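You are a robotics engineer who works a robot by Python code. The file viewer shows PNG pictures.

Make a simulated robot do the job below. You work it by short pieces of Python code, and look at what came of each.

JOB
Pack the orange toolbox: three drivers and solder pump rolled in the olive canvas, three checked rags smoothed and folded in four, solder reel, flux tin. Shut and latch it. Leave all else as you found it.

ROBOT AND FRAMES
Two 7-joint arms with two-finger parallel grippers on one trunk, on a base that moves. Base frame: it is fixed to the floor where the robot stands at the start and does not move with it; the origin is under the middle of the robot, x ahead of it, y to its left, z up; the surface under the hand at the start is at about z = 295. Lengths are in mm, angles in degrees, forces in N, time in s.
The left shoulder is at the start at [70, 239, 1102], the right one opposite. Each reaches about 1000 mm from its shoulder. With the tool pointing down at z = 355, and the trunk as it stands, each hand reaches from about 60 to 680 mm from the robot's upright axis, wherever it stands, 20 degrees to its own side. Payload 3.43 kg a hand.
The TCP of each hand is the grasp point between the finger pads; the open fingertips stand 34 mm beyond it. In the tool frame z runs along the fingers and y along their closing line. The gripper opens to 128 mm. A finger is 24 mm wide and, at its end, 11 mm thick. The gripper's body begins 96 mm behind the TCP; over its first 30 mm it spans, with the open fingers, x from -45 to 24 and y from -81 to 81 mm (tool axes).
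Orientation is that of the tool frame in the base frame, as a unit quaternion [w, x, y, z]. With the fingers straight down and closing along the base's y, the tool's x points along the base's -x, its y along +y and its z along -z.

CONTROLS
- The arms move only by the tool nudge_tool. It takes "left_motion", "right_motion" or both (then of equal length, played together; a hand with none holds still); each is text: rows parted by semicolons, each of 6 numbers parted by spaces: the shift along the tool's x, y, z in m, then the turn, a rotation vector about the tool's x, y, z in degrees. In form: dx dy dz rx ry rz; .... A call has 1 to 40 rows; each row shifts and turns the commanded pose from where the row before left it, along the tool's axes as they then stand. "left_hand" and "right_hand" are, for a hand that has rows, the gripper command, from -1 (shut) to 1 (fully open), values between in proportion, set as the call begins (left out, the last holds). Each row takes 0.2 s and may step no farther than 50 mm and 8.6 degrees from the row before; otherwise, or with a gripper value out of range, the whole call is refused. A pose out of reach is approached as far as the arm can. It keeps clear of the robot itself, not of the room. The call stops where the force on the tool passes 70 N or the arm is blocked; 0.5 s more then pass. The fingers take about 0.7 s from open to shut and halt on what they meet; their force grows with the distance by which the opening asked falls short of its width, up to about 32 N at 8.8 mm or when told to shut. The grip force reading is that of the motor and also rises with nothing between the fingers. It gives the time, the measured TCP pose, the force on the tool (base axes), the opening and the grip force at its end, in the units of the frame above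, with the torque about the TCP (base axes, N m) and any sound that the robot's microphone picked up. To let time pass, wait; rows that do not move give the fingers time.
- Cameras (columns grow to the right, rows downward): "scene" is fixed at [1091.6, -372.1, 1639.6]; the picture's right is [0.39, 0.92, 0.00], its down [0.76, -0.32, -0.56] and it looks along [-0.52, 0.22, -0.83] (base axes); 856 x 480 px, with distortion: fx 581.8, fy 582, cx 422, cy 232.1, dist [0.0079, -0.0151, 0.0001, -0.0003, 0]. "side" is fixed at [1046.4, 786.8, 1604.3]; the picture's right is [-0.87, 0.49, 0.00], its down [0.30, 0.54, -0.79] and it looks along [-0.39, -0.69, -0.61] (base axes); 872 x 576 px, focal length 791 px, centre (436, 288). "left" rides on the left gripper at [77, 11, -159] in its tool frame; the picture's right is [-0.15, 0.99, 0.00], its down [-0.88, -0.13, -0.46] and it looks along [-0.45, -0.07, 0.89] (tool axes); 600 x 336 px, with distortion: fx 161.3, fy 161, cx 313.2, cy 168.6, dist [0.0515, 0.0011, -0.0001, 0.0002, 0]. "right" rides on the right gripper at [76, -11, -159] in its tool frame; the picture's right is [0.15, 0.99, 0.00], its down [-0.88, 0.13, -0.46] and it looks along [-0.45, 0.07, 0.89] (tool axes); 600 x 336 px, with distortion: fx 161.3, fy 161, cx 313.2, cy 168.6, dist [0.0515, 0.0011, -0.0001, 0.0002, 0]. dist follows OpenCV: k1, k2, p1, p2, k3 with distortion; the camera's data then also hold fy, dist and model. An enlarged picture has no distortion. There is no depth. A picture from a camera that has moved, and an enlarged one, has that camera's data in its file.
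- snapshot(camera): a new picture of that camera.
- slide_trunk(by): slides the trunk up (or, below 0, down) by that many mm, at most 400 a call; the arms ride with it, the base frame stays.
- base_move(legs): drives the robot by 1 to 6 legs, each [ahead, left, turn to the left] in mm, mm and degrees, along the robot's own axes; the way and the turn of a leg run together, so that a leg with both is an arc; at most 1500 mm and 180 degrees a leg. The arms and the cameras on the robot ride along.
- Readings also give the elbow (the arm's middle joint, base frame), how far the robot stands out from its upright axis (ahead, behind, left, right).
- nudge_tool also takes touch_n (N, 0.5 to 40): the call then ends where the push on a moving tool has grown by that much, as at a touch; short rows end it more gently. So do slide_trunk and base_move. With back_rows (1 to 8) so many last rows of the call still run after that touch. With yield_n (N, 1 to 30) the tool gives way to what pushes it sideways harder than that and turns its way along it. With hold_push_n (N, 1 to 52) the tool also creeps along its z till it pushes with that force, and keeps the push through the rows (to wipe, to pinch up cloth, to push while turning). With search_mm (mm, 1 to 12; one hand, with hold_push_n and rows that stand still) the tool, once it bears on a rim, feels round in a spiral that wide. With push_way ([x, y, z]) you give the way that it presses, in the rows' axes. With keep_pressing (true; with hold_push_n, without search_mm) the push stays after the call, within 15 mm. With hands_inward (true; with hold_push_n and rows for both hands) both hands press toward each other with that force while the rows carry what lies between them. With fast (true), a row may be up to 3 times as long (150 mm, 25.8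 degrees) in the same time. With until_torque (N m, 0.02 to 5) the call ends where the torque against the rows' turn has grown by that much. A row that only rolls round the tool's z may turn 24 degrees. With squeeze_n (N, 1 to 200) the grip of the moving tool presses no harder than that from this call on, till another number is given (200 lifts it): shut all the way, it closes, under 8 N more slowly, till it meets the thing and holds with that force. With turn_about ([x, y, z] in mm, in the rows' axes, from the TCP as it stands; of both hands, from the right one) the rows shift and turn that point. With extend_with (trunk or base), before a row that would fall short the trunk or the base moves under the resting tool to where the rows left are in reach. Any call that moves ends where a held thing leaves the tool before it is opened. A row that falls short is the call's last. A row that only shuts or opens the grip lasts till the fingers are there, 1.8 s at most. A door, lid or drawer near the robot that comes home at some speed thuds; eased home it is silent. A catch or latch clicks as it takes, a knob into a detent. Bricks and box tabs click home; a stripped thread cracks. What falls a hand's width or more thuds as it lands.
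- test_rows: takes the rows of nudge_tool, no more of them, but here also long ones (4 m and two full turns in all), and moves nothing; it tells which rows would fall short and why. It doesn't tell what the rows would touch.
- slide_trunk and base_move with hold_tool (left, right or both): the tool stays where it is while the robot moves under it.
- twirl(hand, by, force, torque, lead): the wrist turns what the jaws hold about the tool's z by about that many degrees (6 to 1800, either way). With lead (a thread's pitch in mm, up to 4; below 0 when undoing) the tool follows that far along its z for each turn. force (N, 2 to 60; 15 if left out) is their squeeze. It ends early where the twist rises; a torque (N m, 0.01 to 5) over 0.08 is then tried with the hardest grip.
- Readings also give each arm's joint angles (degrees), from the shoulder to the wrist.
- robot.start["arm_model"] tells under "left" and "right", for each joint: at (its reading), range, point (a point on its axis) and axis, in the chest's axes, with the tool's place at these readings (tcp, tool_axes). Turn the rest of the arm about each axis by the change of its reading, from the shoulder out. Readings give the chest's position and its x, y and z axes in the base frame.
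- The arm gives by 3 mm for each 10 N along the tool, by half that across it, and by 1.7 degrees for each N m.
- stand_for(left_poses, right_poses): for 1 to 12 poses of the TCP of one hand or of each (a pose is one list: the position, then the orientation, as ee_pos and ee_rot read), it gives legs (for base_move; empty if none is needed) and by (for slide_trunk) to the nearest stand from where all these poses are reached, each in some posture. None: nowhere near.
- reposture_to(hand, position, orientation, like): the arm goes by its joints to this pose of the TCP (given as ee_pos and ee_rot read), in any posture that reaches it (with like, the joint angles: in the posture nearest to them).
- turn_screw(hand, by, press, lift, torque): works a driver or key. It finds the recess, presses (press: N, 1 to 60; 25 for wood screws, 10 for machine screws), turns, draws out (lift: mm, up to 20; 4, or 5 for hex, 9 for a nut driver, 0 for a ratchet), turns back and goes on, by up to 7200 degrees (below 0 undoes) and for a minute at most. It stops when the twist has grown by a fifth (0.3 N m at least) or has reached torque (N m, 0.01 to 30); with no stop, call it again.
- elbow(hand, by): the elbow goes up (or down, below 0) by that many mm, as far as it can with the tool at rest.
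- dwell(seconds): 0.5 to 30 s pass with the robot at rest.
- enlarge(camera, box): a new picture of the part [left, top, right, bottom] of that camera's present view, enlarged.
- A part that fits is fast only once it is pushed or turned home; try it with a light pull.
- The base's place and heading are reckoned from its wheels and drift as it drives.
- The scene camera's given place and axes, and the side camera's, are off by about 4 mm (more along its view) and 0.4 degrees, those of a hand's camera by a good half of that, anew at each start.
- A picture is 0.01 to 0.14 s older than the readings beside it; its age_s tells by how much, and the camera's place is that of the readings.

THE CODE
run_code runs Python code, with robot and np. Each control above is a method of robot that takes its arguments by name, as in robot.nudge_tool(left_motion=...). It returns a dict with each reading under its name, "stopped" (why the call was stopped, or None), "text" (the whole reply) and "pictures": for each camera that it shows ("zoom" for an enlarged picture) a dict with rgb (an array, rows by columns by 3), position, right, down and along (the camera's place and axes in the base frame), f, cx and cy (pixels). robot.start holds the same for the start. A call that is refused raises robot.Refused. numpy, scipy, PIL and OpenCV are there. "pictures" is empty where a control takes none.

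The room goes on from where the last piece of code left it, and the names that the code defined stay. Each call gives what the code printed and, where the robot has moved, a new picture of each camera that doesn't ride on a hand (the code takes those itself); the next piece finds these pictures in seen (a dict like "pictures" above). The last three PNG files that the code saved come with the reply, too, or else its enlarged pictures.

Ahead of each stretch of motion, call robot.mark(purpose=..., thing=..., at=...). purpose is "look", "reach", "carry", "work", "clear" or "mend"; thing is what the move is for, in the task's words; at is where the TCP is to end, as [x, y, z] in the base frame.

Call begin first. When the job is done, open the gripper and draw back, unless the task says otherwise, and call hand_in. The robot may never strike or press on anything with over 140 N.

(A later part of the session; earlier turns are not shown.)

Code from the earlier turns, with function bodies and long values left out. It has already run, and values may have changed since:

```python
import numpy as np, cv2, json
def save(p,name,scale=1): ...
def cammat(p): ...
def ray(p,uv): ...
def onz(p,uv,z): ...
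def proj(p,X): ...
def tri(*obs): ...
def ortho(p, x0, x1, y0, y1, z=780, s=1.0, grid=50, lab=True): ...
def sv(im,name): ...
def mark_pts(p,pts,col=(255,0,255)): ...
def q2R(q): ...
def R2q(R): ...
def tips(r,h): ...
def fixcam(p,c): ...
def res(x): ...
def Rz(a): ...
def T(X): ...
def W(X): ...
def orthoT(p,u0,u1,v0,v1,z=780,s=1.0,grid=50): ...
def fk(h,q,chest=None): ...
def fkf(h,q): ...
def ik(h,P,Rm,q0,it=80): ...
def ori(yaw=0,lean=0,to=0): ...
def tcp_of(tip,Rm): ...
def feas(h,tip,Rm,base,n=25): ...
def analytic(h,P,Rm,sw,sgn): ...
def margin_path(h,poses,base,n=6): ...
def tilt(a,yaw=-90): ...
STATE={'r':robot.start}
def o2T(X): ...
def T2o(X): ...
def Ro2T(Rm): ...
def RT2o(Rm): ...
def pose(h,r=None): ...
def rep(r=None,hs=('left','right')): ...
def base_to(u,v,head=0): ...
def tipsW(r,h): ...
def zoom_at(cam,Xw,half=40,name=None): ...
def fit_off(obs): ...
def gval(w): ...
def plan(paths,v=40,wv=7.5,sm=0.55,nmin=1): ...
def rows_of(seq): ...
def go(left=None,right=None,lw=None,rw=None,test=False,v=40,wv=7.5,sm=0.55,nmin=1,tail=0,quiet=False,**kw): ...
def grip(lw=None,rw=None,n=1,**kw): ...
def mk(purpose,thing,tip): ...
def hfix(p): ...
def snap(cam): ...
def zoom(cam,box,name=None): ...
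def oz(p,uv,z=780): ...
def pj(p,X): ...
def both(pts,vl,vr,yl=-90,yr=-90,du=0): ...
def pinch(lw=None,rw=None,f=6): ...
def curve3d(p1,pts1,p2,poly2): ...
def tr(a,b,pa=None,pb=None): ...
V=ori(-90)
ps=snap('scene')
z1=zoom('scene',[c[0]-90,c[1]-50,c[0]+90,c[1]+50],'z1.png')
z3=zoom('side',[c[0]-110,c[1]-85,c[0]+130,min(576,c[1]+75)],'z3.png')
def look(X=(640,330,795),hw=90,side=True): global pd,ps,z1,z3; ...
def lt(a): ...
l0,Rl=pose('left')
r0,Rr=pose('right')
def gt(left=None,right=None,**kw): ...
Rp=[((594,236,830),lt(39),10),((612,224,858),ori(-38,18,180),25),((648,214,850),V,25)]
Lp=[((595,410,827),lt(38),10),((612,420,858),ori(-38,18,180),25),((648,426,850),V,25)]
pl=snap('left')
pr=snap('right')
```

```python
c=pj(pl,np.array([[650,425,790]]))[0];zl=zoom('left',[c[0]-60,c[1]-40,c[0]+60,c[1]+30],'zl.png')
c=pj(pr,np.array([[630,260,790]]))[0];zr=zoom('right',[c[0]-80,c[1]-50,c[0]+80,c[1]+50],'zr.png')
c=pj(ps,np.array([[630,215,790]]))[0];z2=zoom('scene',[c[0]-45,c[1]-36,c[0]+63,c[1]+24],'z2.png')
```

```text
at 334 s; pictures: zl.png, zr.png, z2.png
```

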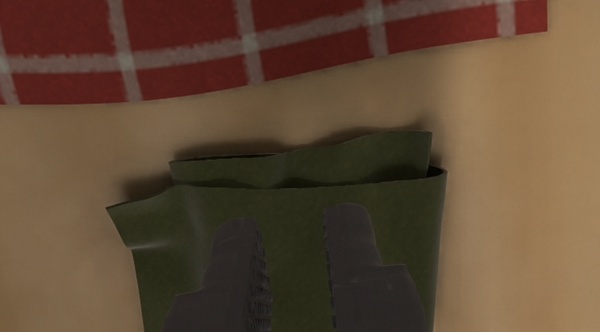

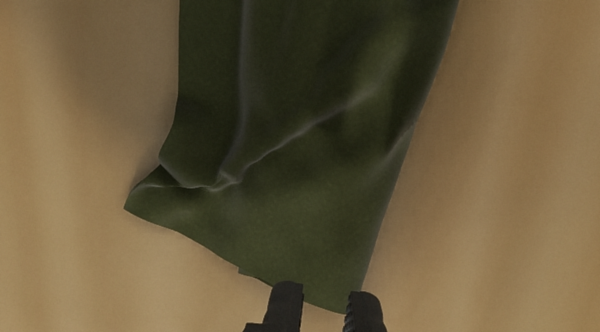

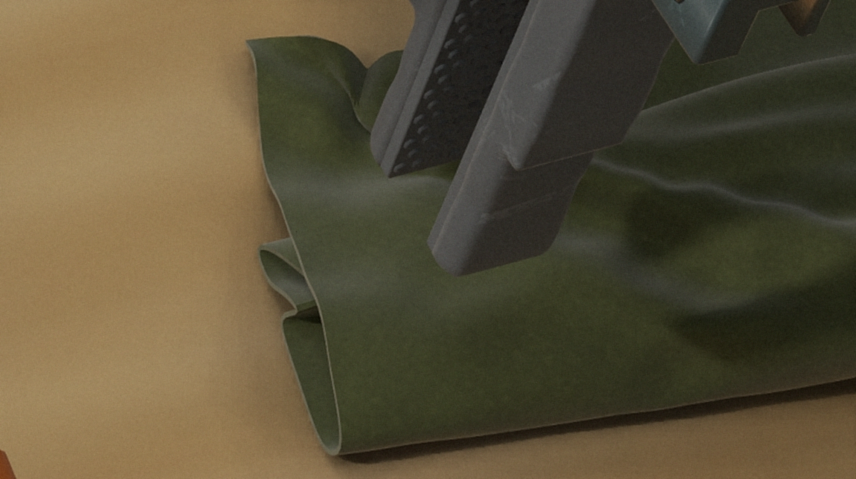

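```python
Rp=[((638,214,830),V,10),((638,214,800),V,12),((638,214,782.3),V,5)]
Lp=[((650,424.5,830),V,10),((650,424.5,800),V,12),((650,424.5,782.3),V,5)]
r=gt(left=Lp,right=Rp,lw=108,rw=82)
r=grip(lw=50,rw=36,n=2,squeeze_n=10)
look((650,320,795),80)
pl=snap('left');pr=snap('right')
c=pj(pl,np.array([[650,425,790]]))[0];zl=zoom('left',[c[0]-80,c[1]-50,c[0]+80,c[1]+40],'zl.png')
```

```text
["left joints allow a turn about the tool's z of: [150.0, -180.0]", "right joints allow a turn about the tool's z of: [180.0, -160.0]"]
t 336.7 stopped None
  left tip [650.3 424.4 782.1] z [0.0, -0.0, -1.0] w 107.9 gf 0.2 F [ 0.1 -0.3  0.3] q [96, 29, -107, 107, 91, -75, -13] elb [ 541.  735. 1140.]
  right tip [637.6 214.5 782.3] z [-0.0, 0.0, -1.0] w 82.5 gf 0.1 F [-0.3  1.4  0.8] q [86, 30, -92, 109, -95, 87, -11] elb [ 538. -110. 1075.]
["left joints allow a turn about the tool's z of: [150.0, -180.0]", "right joints allow a turn about the tool's z of: [180.0, -160.0]"]
t 342.2 stopped None
  left tip [650.5 424.8 782.3] z [-0.0, -0.0, -1.0] w 48.3 gf 0.1 F [ 0.3 -0.2  0.2] q [96, 29, -107, 107, 91, -75, -13] elb [ 541.  735. 1139.]
  right tip [637.7 214.8 782.4] z [0.0, -0.0, -1.0] w 36.3 gf 0.5 F [-0.3  0.8  0.1] q [86, 30, -92, 110, -95, 87, -11] elb [ 539. -109. 1075.]
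at 342 s; pictures: scene, side, z1.png, z3.png, zl.png
```

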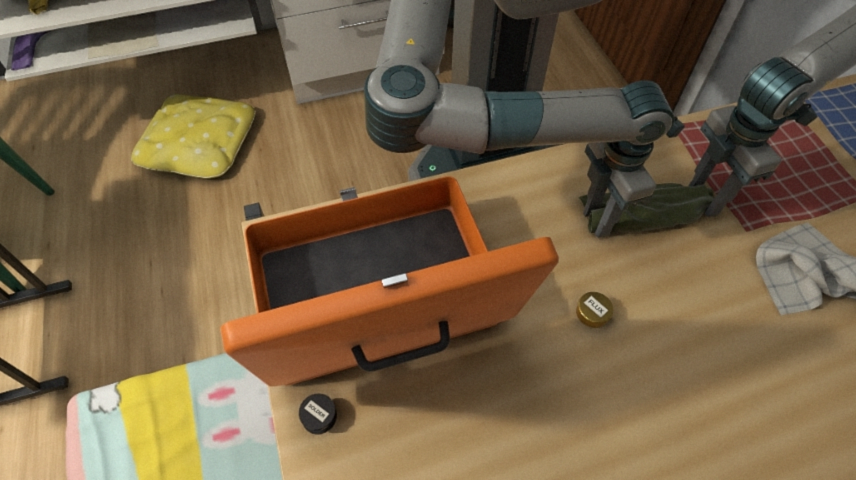

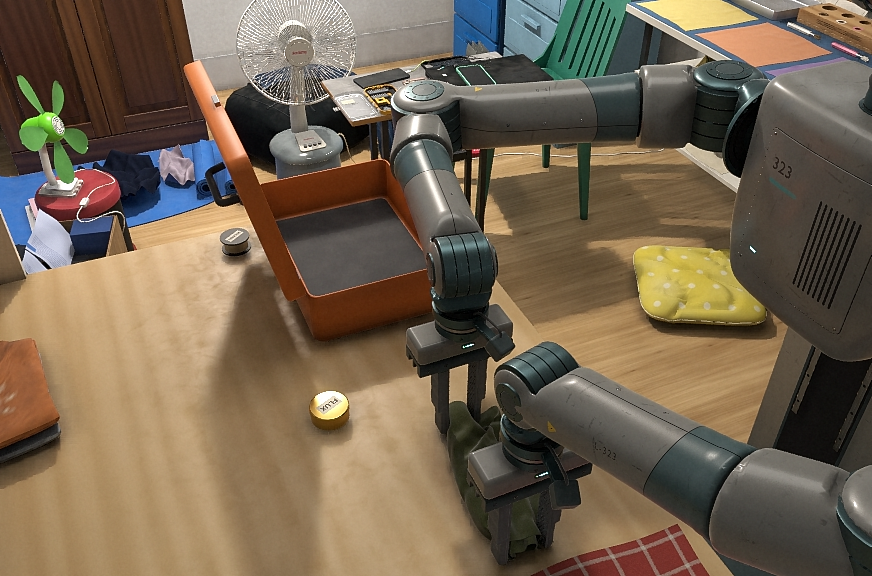

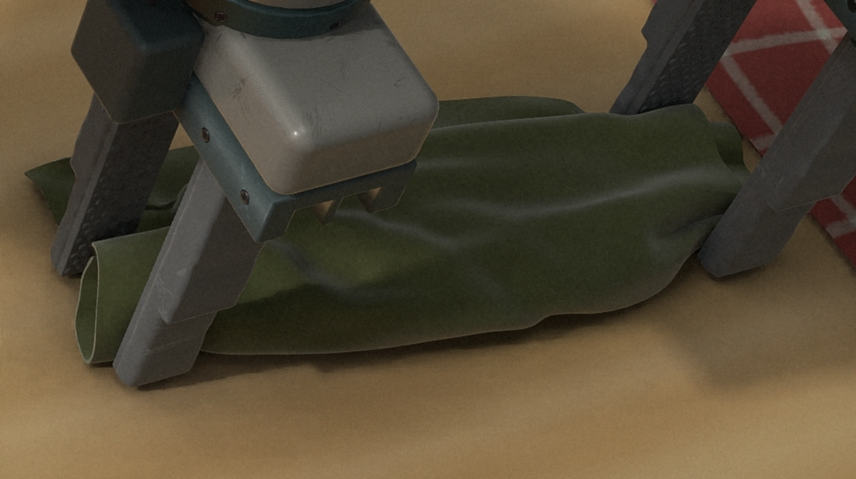

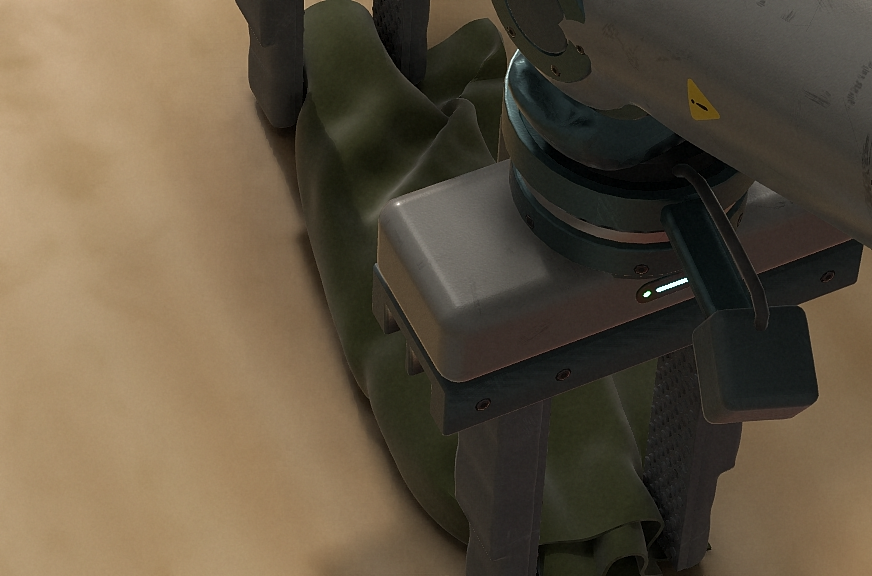

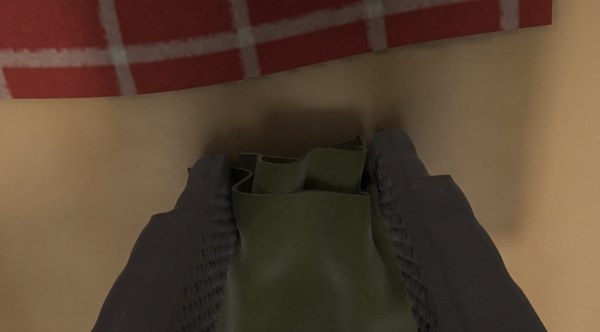

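```python
r=grip(lw=0,rw=0,n=2,squeeze_n=12)
look((650,320,795),80)
pl=snap('left');pr=snap('right')
c=pj(pl,np.array([[650,425,790]]))[0];zl=zoom('left',[c[0]-60,c[1]-40,c[0]+60,c[1]+30],'zl.png')
```

```text
["left joints allow a turn about the tool's z of: [150.0, -180.0]", "right joints allow a turn about the tool's z of: [180.0, -160.0]"]
t 345.9 stopped None
  left tip [650.3 424.6 782.1] z [-0.0, -0.0, -1.0] w 5.2 gf 26.3 F [ 0.3 -0.3  1.1] q [96, 28, -106, 107, 91, -76, -13] elb [ 541.  735. 1138.]
  right tip [637.7 214.2 782.8] z [-0.0, 0.01, -1.0] w 7.8 gf 17.6 F [-0.9  0.4  0.5] q [86, 31, -92, 109, -95, 87, -11] elb [ 538. -111. 1075.]
at 351 s; pictures: scene, side, z1.png, z3.png, zl.png
```

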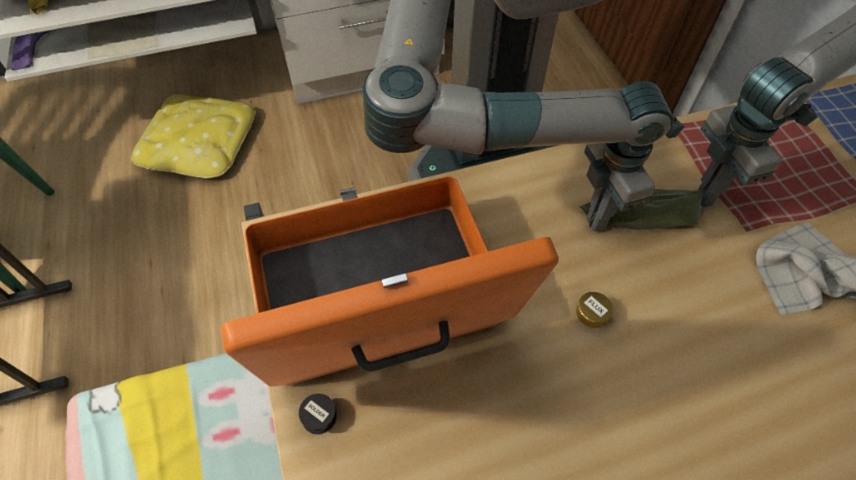

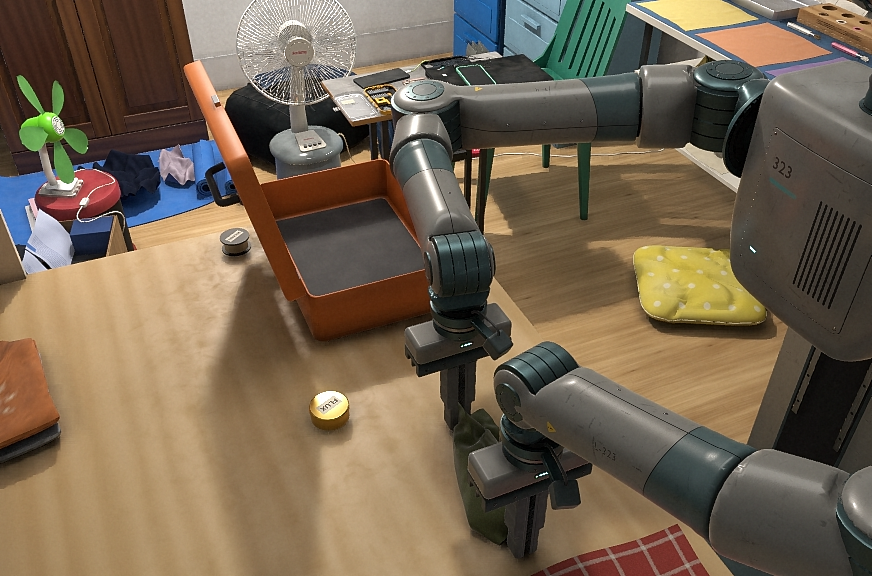

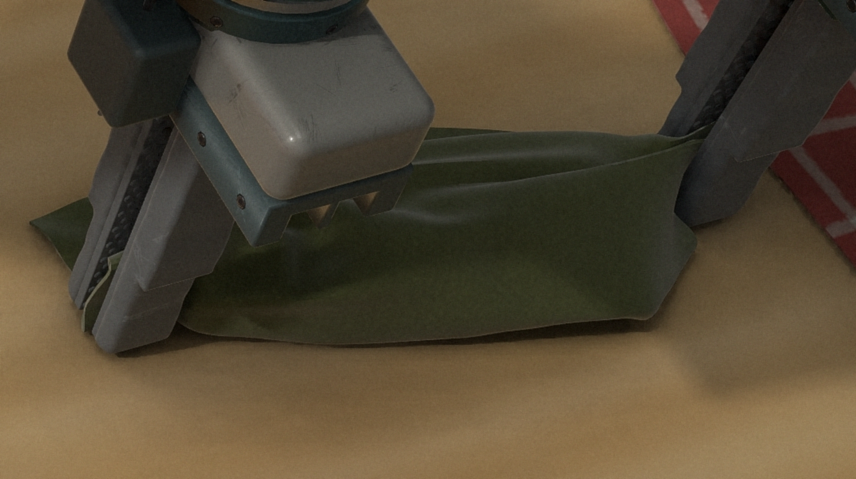

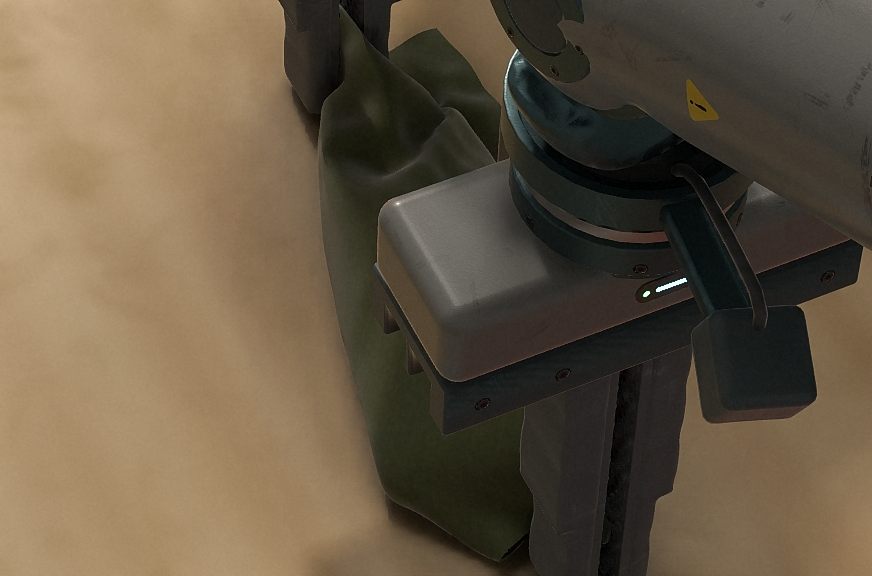

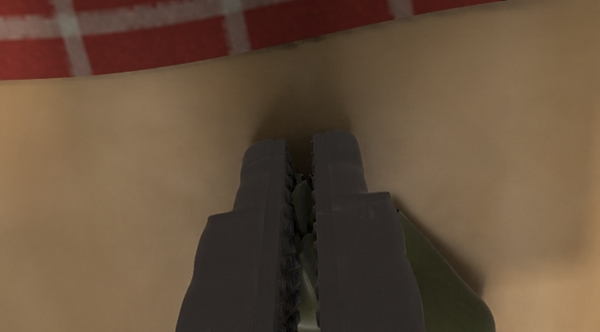

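```python
mk('carry','canvas roll with the tools',(560,-200,800))
Rp=[((640,215.5,797),V,3),((643,216.5,818),V,5)]
Lp=[((649,423.5,797),V,3),((646,422,818),V,5)]
r=gt(left=Lp,right=Rp,lw=0,rw=0,squeeze_n=200,tail=2)
look((650,320,810),80)
pr=snap('right');c=pj(pr,np.array([[640,300,815]]))[0];zr=zoom('right',[c[0]-100,max(0,c[1]-70),c[0]+100,c[1]+90],'zr.png')
```

```text
["left joints allow a turn about the tool's z of: [160.0, -180.0]", "right joints allow a turn about the tool's z of: [180.0, -160.0]"]
t 354.5 stopped None
  left tip [645.6 422.4 817.2] z [0.0, -0.0, -1.0] w 5.0 gf 31.7 F [ 0.4  0.2 -1.6] q [100, 29, -105, 108, 94, -77, -12] elb [ 537.  738. 1161.]
  right tip [643.  217.1 817.4] z [0.0, -0.01, -1.0] w 7.8 gf 16.4 F [-0.4  0.7 -1.6] q [89, 30, -90, 109, -92, 90, -11] elb [ 542. -106. 1095.]
at 355 s; pictures: scene, side, z1.png, z3.png, zr.png
```

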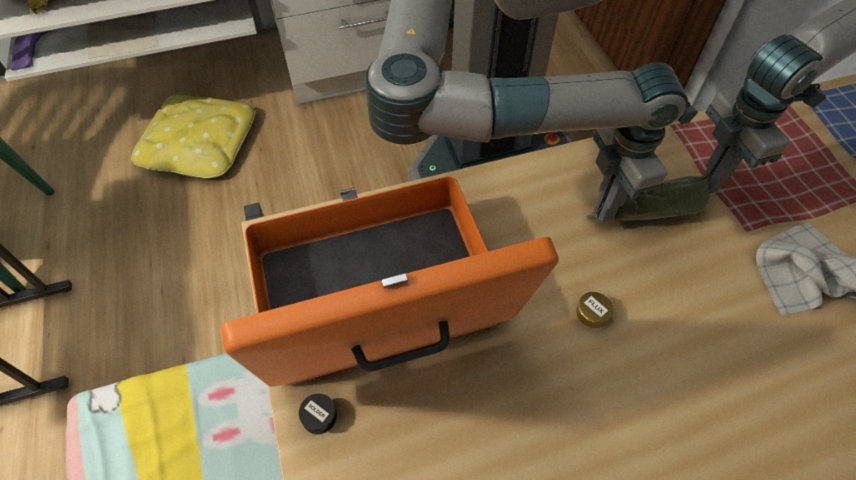

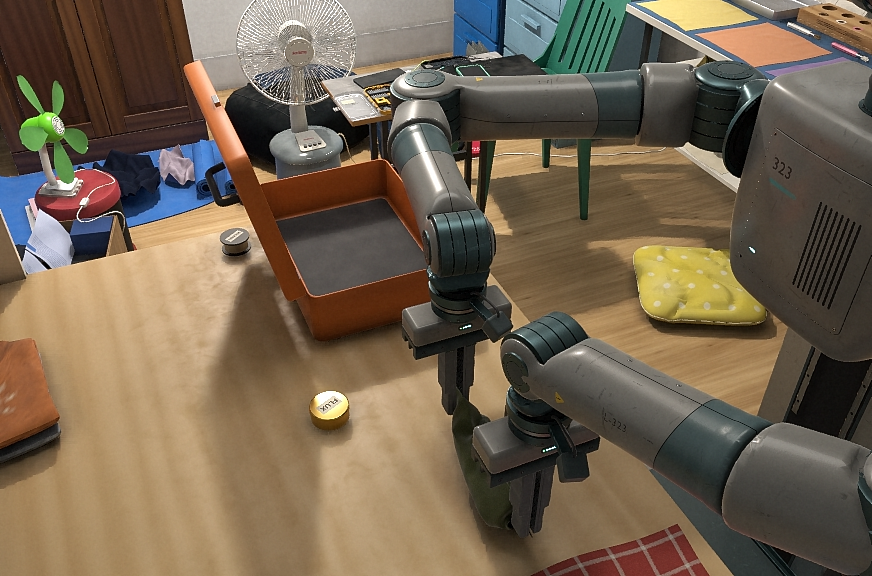

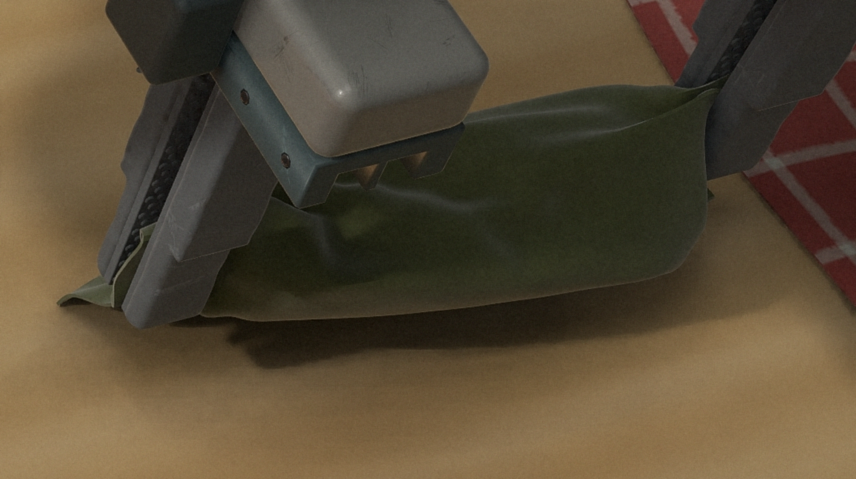

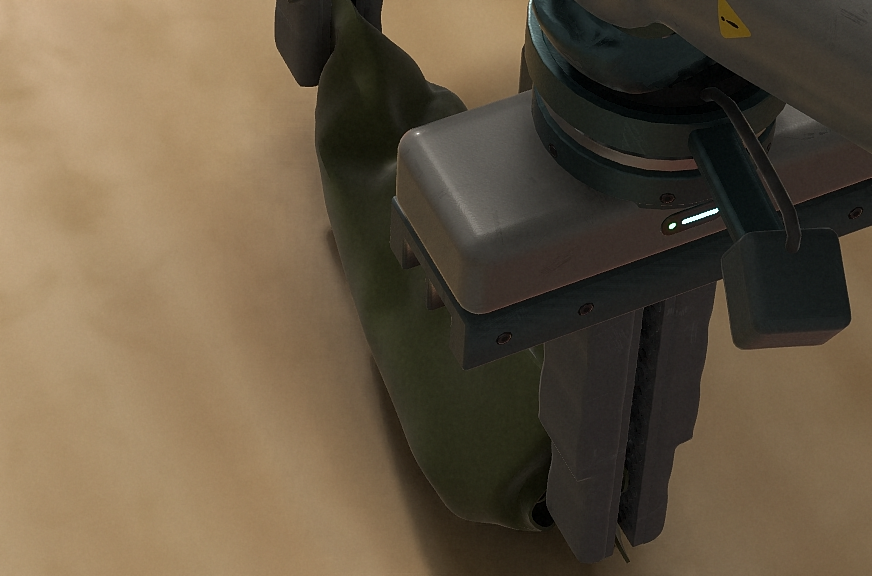

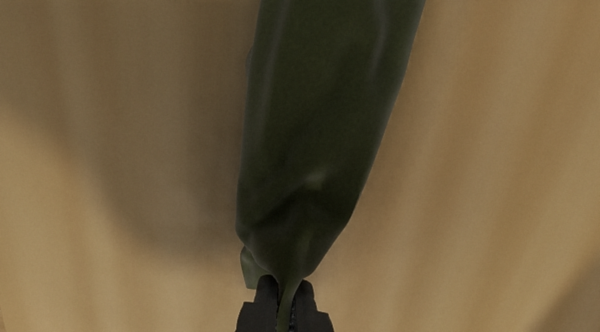

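```python
print(oz(z3,(541,513),800),oz(z3,(541,513),810))
Rp=[((638,212,860),V,12),((620,190,945),V,22)]
Lp=[((640,417,864),V,12),((621,395,951),V,22)]
r=gt(left=Lp,right=Rp)
legs=base_to(85,-50);print(legs)
look((620,290,925),90)
```

```text
[654.7 402.3 800. ] [658.5 408.4 810. ]
["left joints allow a turn about the tool's z of: [160.0, -210.0]", "right joints allow a turn about the tool's z of: [190.0, -160.0]"]
t 356.9 stopped None
  left tip [621.1 394.5 951.5] z [-0.0, -0.0, -1.0] w 5.0 gf 32.0 F [ 0.5 -1.  -1.5] q [110, 26, -98, 108, 108, -86, -10] elb [ 525.  720. 1238.]
  right tip [619.5 189.3 944.9] z [0.0, 0.0, -1.0] w 7.8 gf 16.5 F [-1.   0.9 -1. ] q [99, 34, -84, 112, -79, 97, -10] elb [ 523. -133. 1168.]
[[1.9, -368.3, 0.16]]
at 357 s; pictures: scene, side, z1.png, z3.png
```

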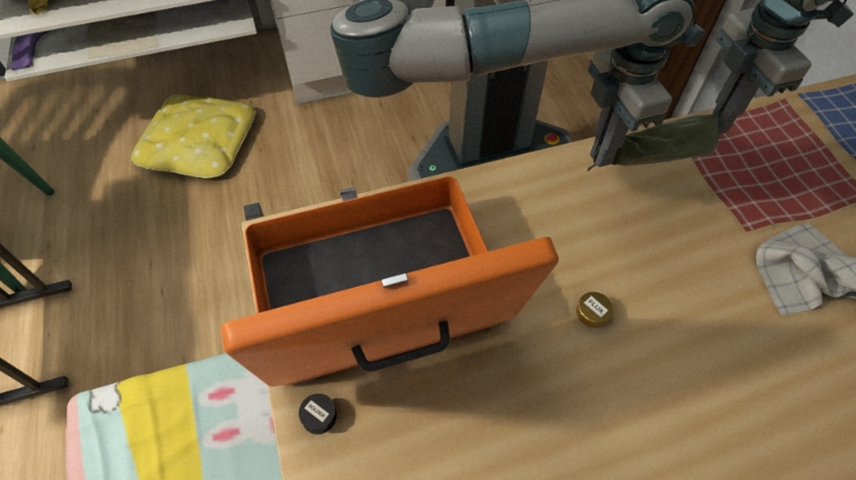

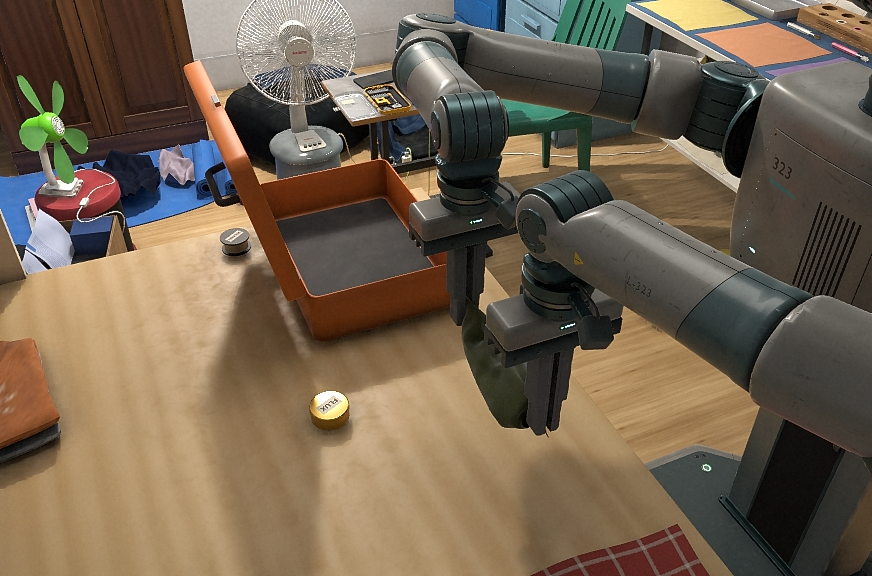

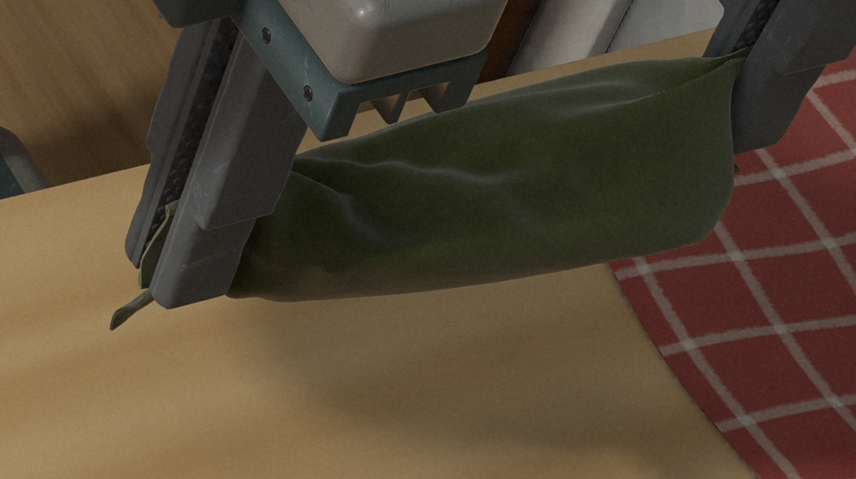

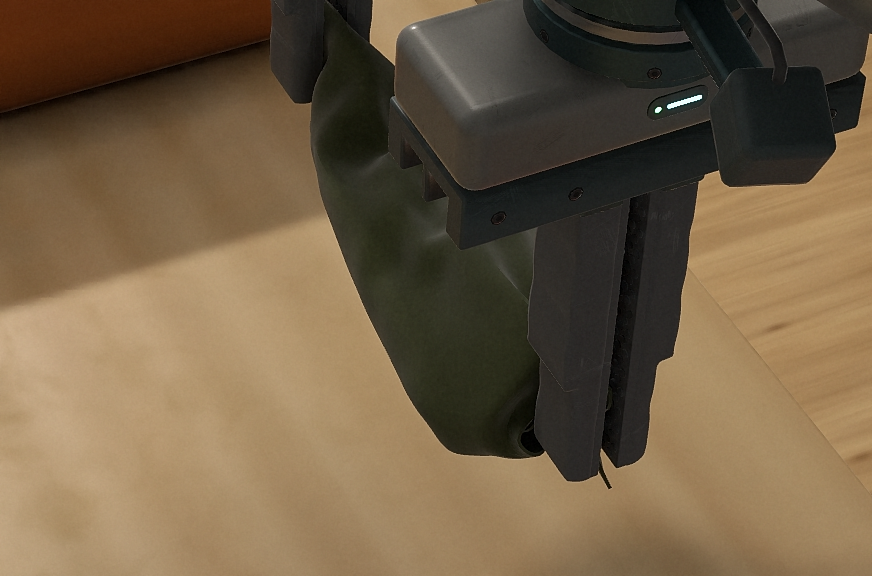

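```python
for nm,uv,z in [('cushion right',(256,105),0),('cushion low',(235,175),0),('base corner',(412,178),150),('post',(253,208),600),('cabinet',(400,80),0)]:
    print(nm,oz(ps,uv,z))
r=robot.base_move(legs=legs);STATE['r']=r;print(r['stopped'],r['robot x, y, heading']);rep()
look((620,-80,925),100)
```

```text
cushion right [-738.7 -388.1   -0. ]
cushion low [-396.2 -513.3    0. ]
base corner [-68.2  67.8 150. ]
post [ 268.3 -392.5  600. ]
cabinet [-706.6  203.5   -0. ]
None [79.4, -60.4, -5.7]
t 381.9 stopped None
  left tip [625.4  23.6 951.5] z [-0.01, 0.0, -1.0] w 5.0 gf 31.8 F [ 0.5 -0.9 -0.8] q [110, 26, -98, 108, 108, -86, -10] elb [ 530.  350. 1238.]
  right tip [ 624.1 -181.2  944.6] z [0.0, 0.0, -1.0] w 7.8 gf 17.0 F [-0.4  0.5 -0.7] q [99, 34, -84, 112, -79, 97, -10] elb [ 527. -503. 1168.]
at 382 s; pictures: scene, side, z1.png, z3.png
```

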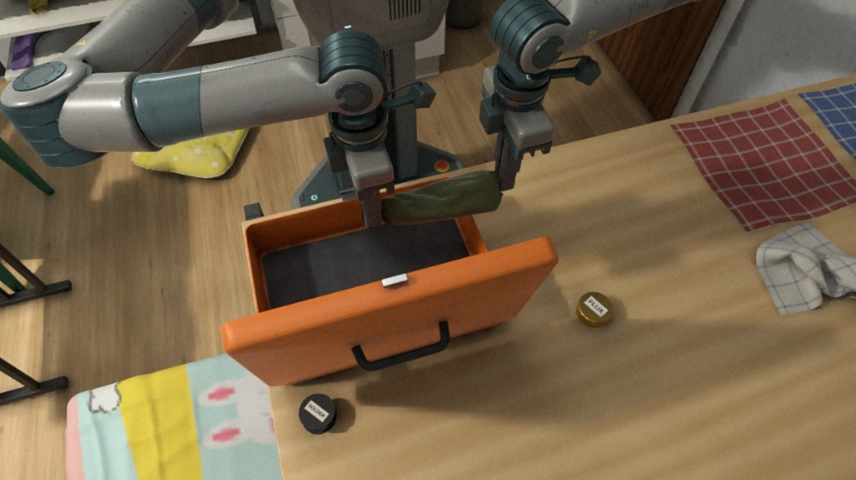

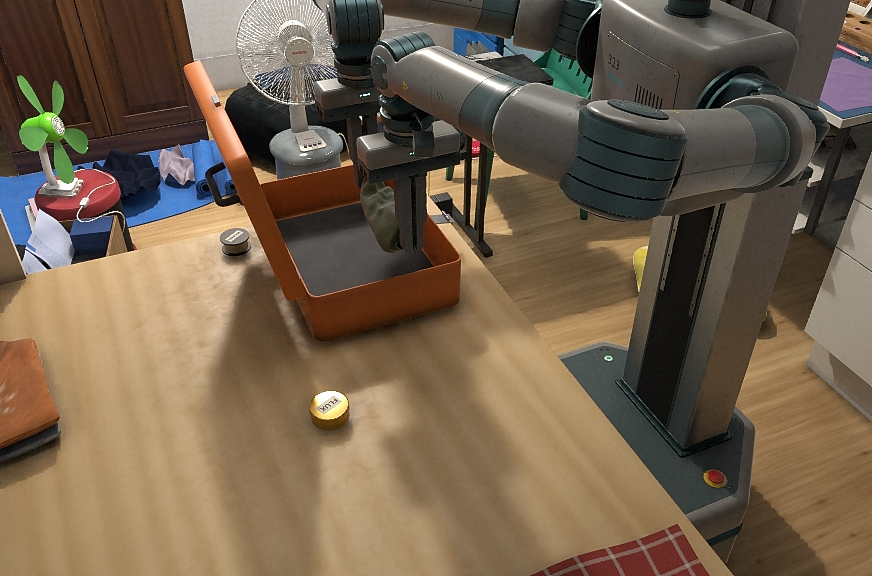

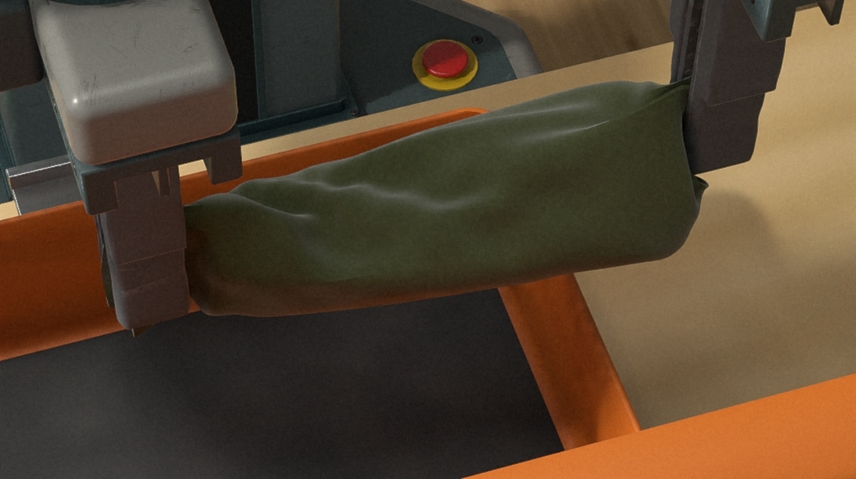

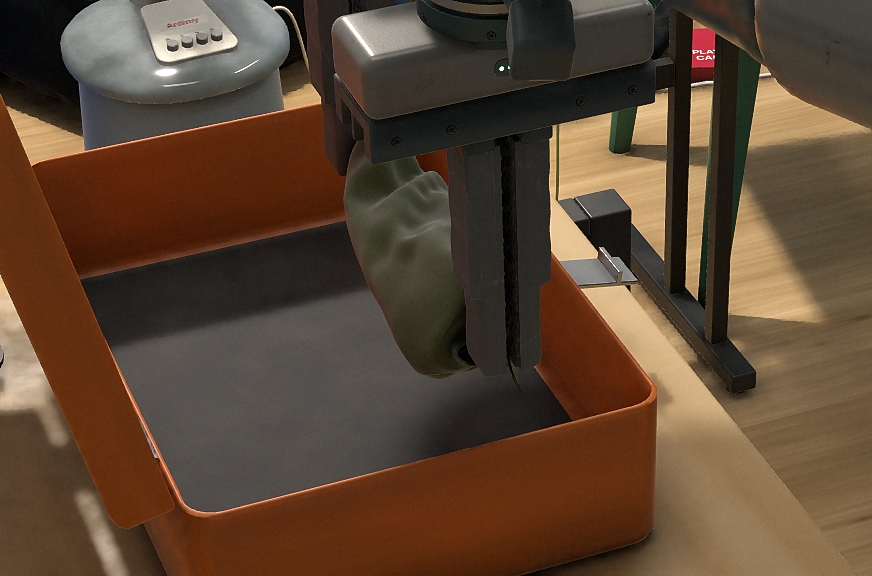

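```python
def chk(items,half=14):
    out=[];ims=[]
    for cam,h in items:
        X=tipsW(STATE['r'],h);p=zoom_at(cam,X,half);im=mark_pts(p,X)
        for i,uv in enumerate(proj(p,X)): cv2.putText(im,str(i),(int(uv[0])+4,int(uv[1])+4),0,0.45,(255,255,0),1)
        out.append(p);sv(im,'c%d.png'%len(out));print(cam,h,proj(p,X).round().tolist())
    return out
CK=chk([('scene','left'),('scene','right'),('side','left')])
```

```text
scene left [[313.0, 257.0], [272.0, 175.0], [540.0, 200.0], [498.0, 118.0], [331.0, 296.0], [372.0, 380.0], [559.0, 238.0], [601.0, 322.0]]
scene right [[304.0, 247.0], [276.0, 159.0], [546.0, 185.0], [517.0, 97.0], [324.0, 311.0], [353.0, 401.0], [568.0, 248.0], [598.0, 338.0]]
side left [[424.0, 222.0], [537.0, 194.0], [525.0, 363.0], [639.0, 334.0], [373.0, 234.0], [259.0, 263.0], [472.0, 376.0], [357.0, 405.0]]
at 382 s; pictures: c1.png, c2.png, c3.png
```

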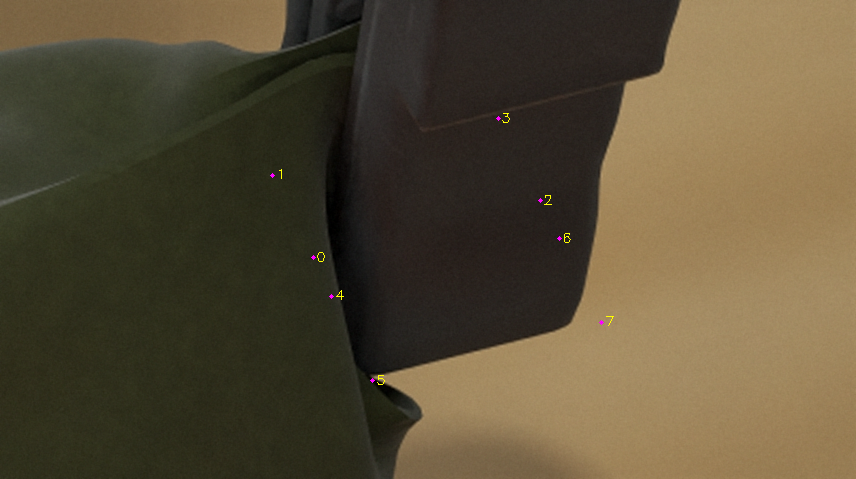

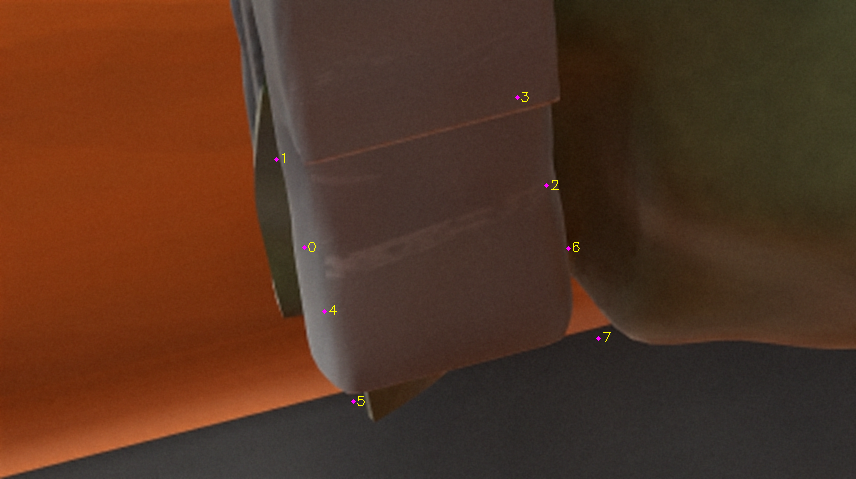

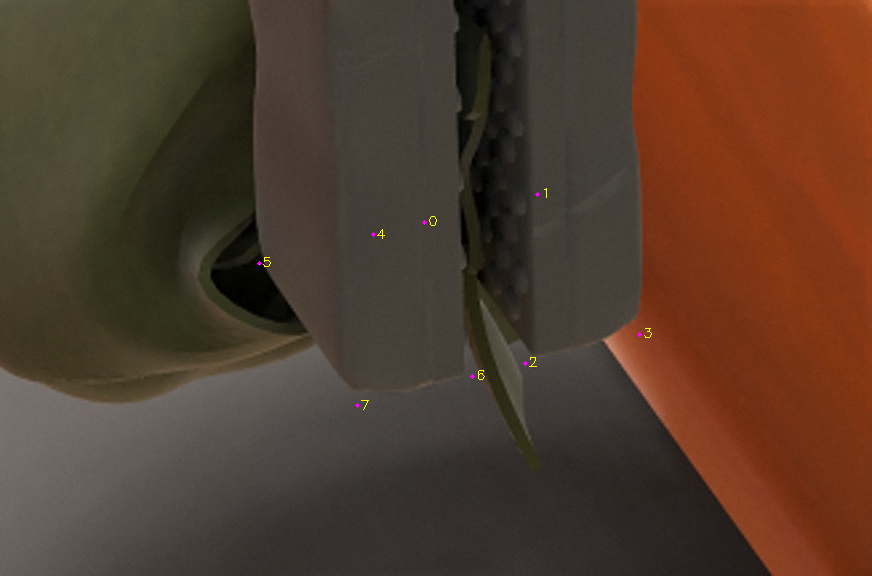

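```python
mk('carry','canvas roll with the tools',(566,-260,792))
Rp=[((620,-250,935),V,25),((615,-260,880),V,22),((608,-260,828),V,14),((587,-260,804),V,7),((566,-260,792),V,6)]
Lp=[((620,-45,940),V,25),((615,-55,884),V,22),((608,-55,831),V,14),((587,-55,806),V,7),((566,-55,792),V,6)]
r=gt(left=Lp,right=Rp)
look((570,-160,800),90)
pr=snap('right');c=pj(pr,np.array([[570,-170,800]]))[0];zr=zoom('right',[c[0]-110,max(0,c[1]-70),c[0]+110,c[1]+100],'zr.png')
```

```text
["left joints allow a turn about the tool's z of: [180.0, -160.0]", "right joints allow a turn about the tool's z of: [180.0, -160.0]"]
t 386.8 stopped None
  left tip [567.3 -54.4 793.9] z [0.01, -0.0, -1.0] w 5.2 gf 31.7 F [ 5.  -0.7  6.1] q [98, 16, -106, 115, 91, -74, 8] elb [ 573.  273. 1156.]
  right tip [ 567.9 -258.7  795. ] z [0.01, -0.0, -1.0] w 7.8 gf 16.3 F [3.6 1.4 6.7] q [85, 47, -91, 127, -96, 89, -10] elb [ 473. -584. 1078.]
at 387 s; pictures: scene, side, z1.png, z3.png, zr.png
```

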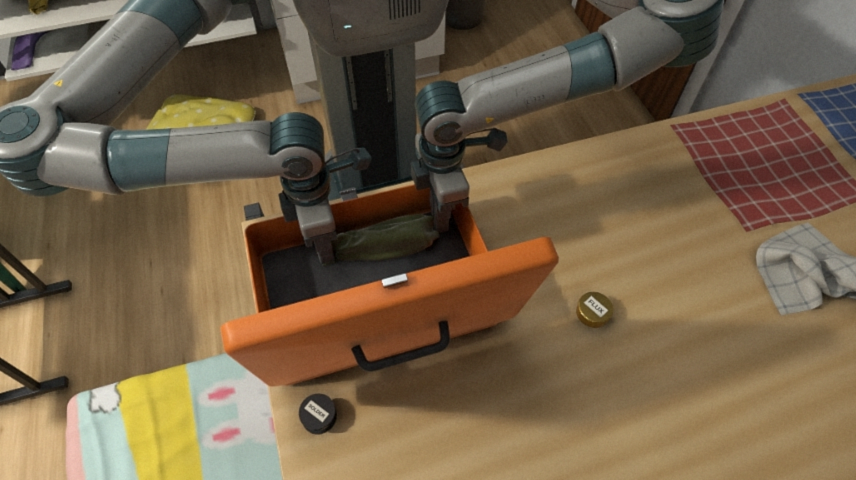

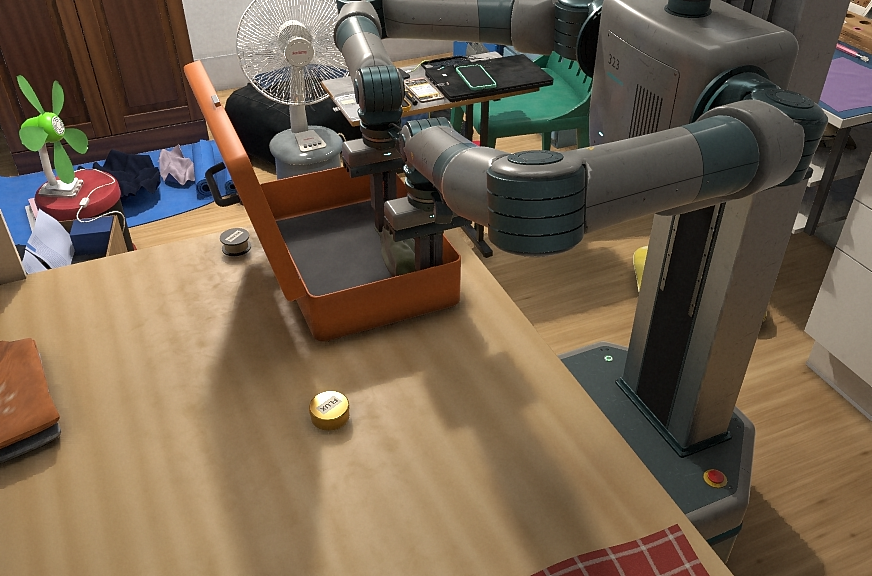

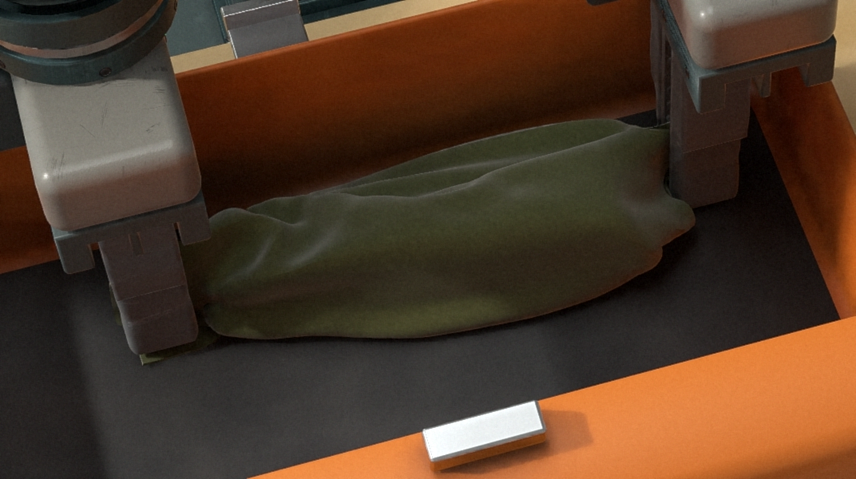

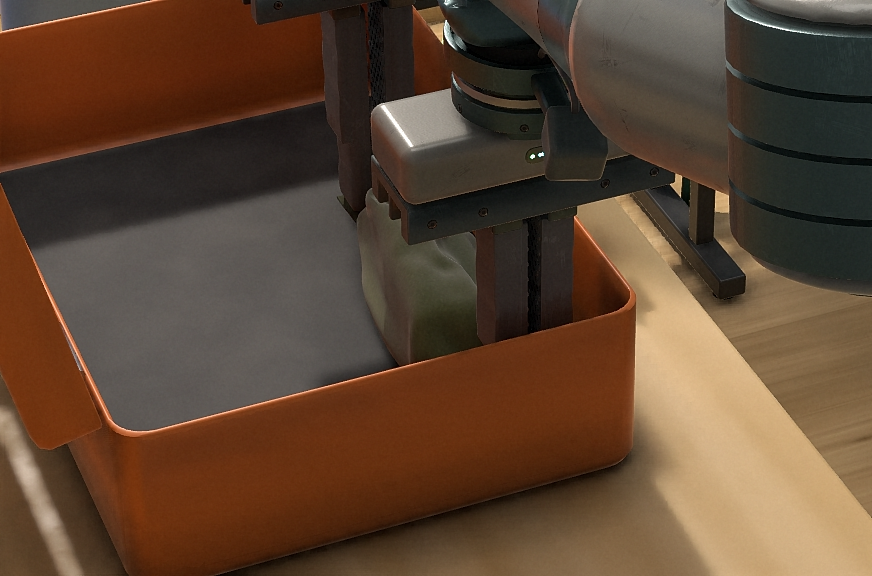

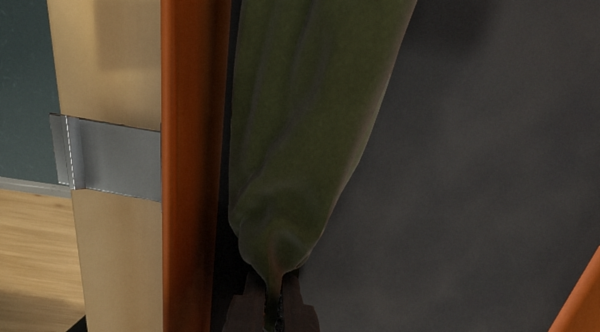

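```python
mk('clear','canvas roll with the tools',(570,-260,905))
Rp=[((567.5,-260,796.5),V,1),((567.5,-265,815),V,8),((570,-262,905),V,25)]
Lp=[((567,-55,796.5),V,1),((567,-51,815),V,8),((570,-50,905),V,25)]
r=gt(left=Lp,right=Rp,lw=24,rw=26)
look((570,-160,805),90)
pr=snap('right');c=pj(pr,np.array([[570,-170,800]]))[0];zr=zoom('right',[c[0]-80,max(0,c[1]-65),c[0]+80,c[1]+65],'zr.png')
```

```text
["left joints allow a turn about the tool's z of: [170.0, -210.0]", "right joints allow a turn about the tool's z of: [180.0, -160.0]"]
t 390.9 stopped None
  left tip [569.6 -50.3 903.5] z [-0.0, 0.0, -1.0] w 24.1 gf 0.0 F [ 0.5  0.1 -0.4] q [107, 17, -98, 114, 104, -81, 4] elb [ 556.  285. 1223.]
  right tip [ 568.9 -263.3  902.3] z [0.0, -0.0, -1.0] w 25.6 gf 0.0 F [-0.1  0.6 -0.3] q [95, 48, -84, 126, -82, 96, -11] elb [ 472. -585. 1134.]
at 391 s; pictures: scene, side, z1.png, z3.png, zr.png
```

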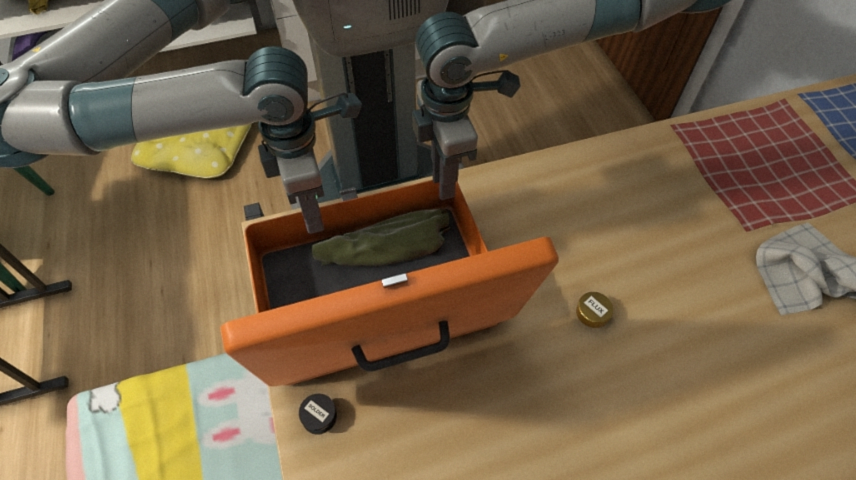

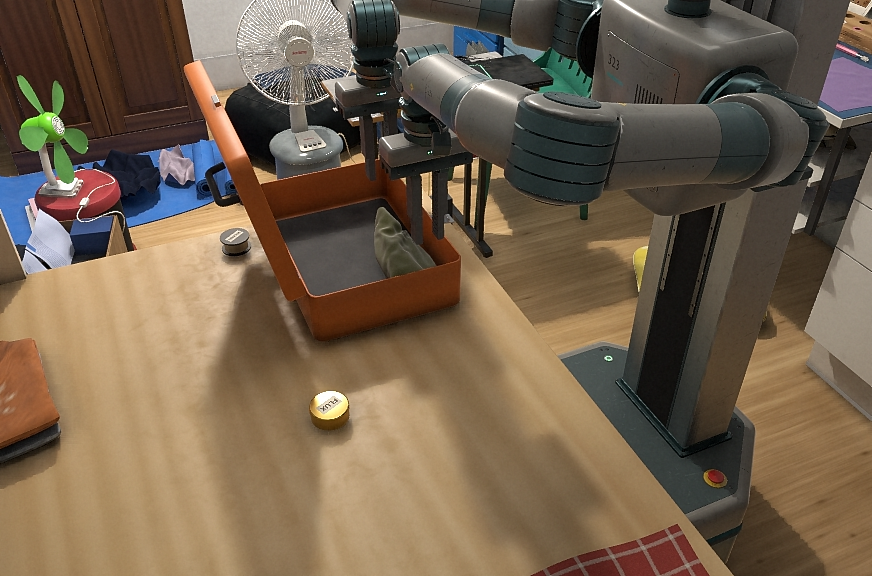

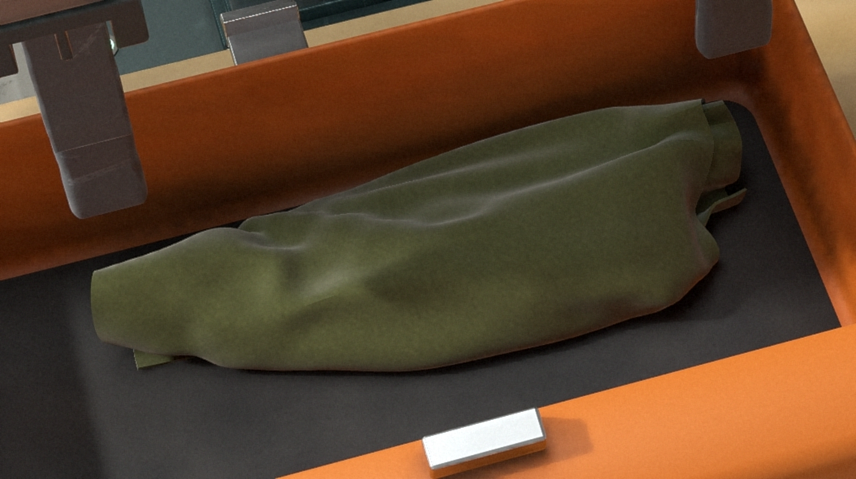

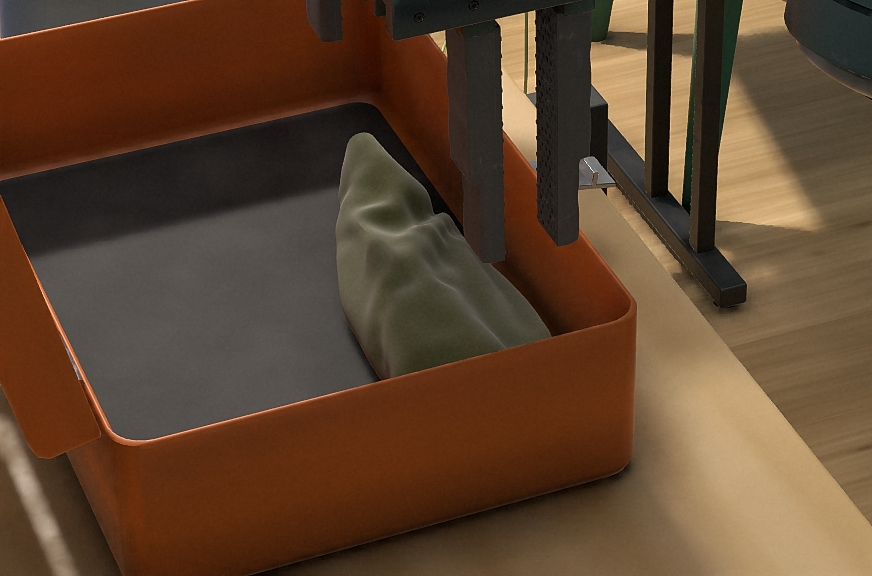

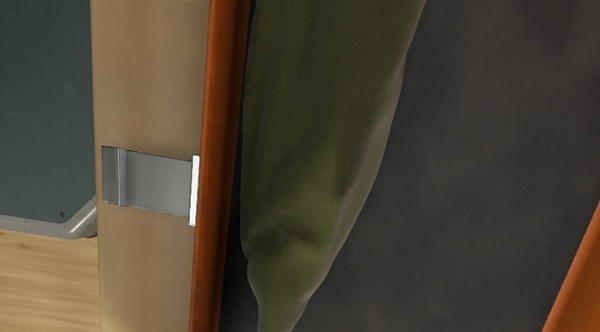

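```python
sv(orthoT(z1,510,700,-320,0,z=805,s=2.5,grid=20),'o.png')
print('floor',[oz(z3,uv,794).round().tolist() for uv in [(375,102),(2,180),(110,430)]],[oz(z1,uv,794).round().tolist() for uv in [(750,105),(840,325),(2,279)]])
zr_=zoom('scene',[660,80,856,250],'zr.png')
zw=zoom('scene',[736,210,856,330],'zw.png')
```

```text
floor [[531.0, -358.0, 794.0], [742.0, -363.0, 794.0], [749.0, -130.0, 794.0]] [[539.0, -27.0, 794.0], [641.0, -28.0, 794.0], [532.0, -312.0, 794.0]]
at 391 s; pictures: o.png, zr.png, zw.png
```

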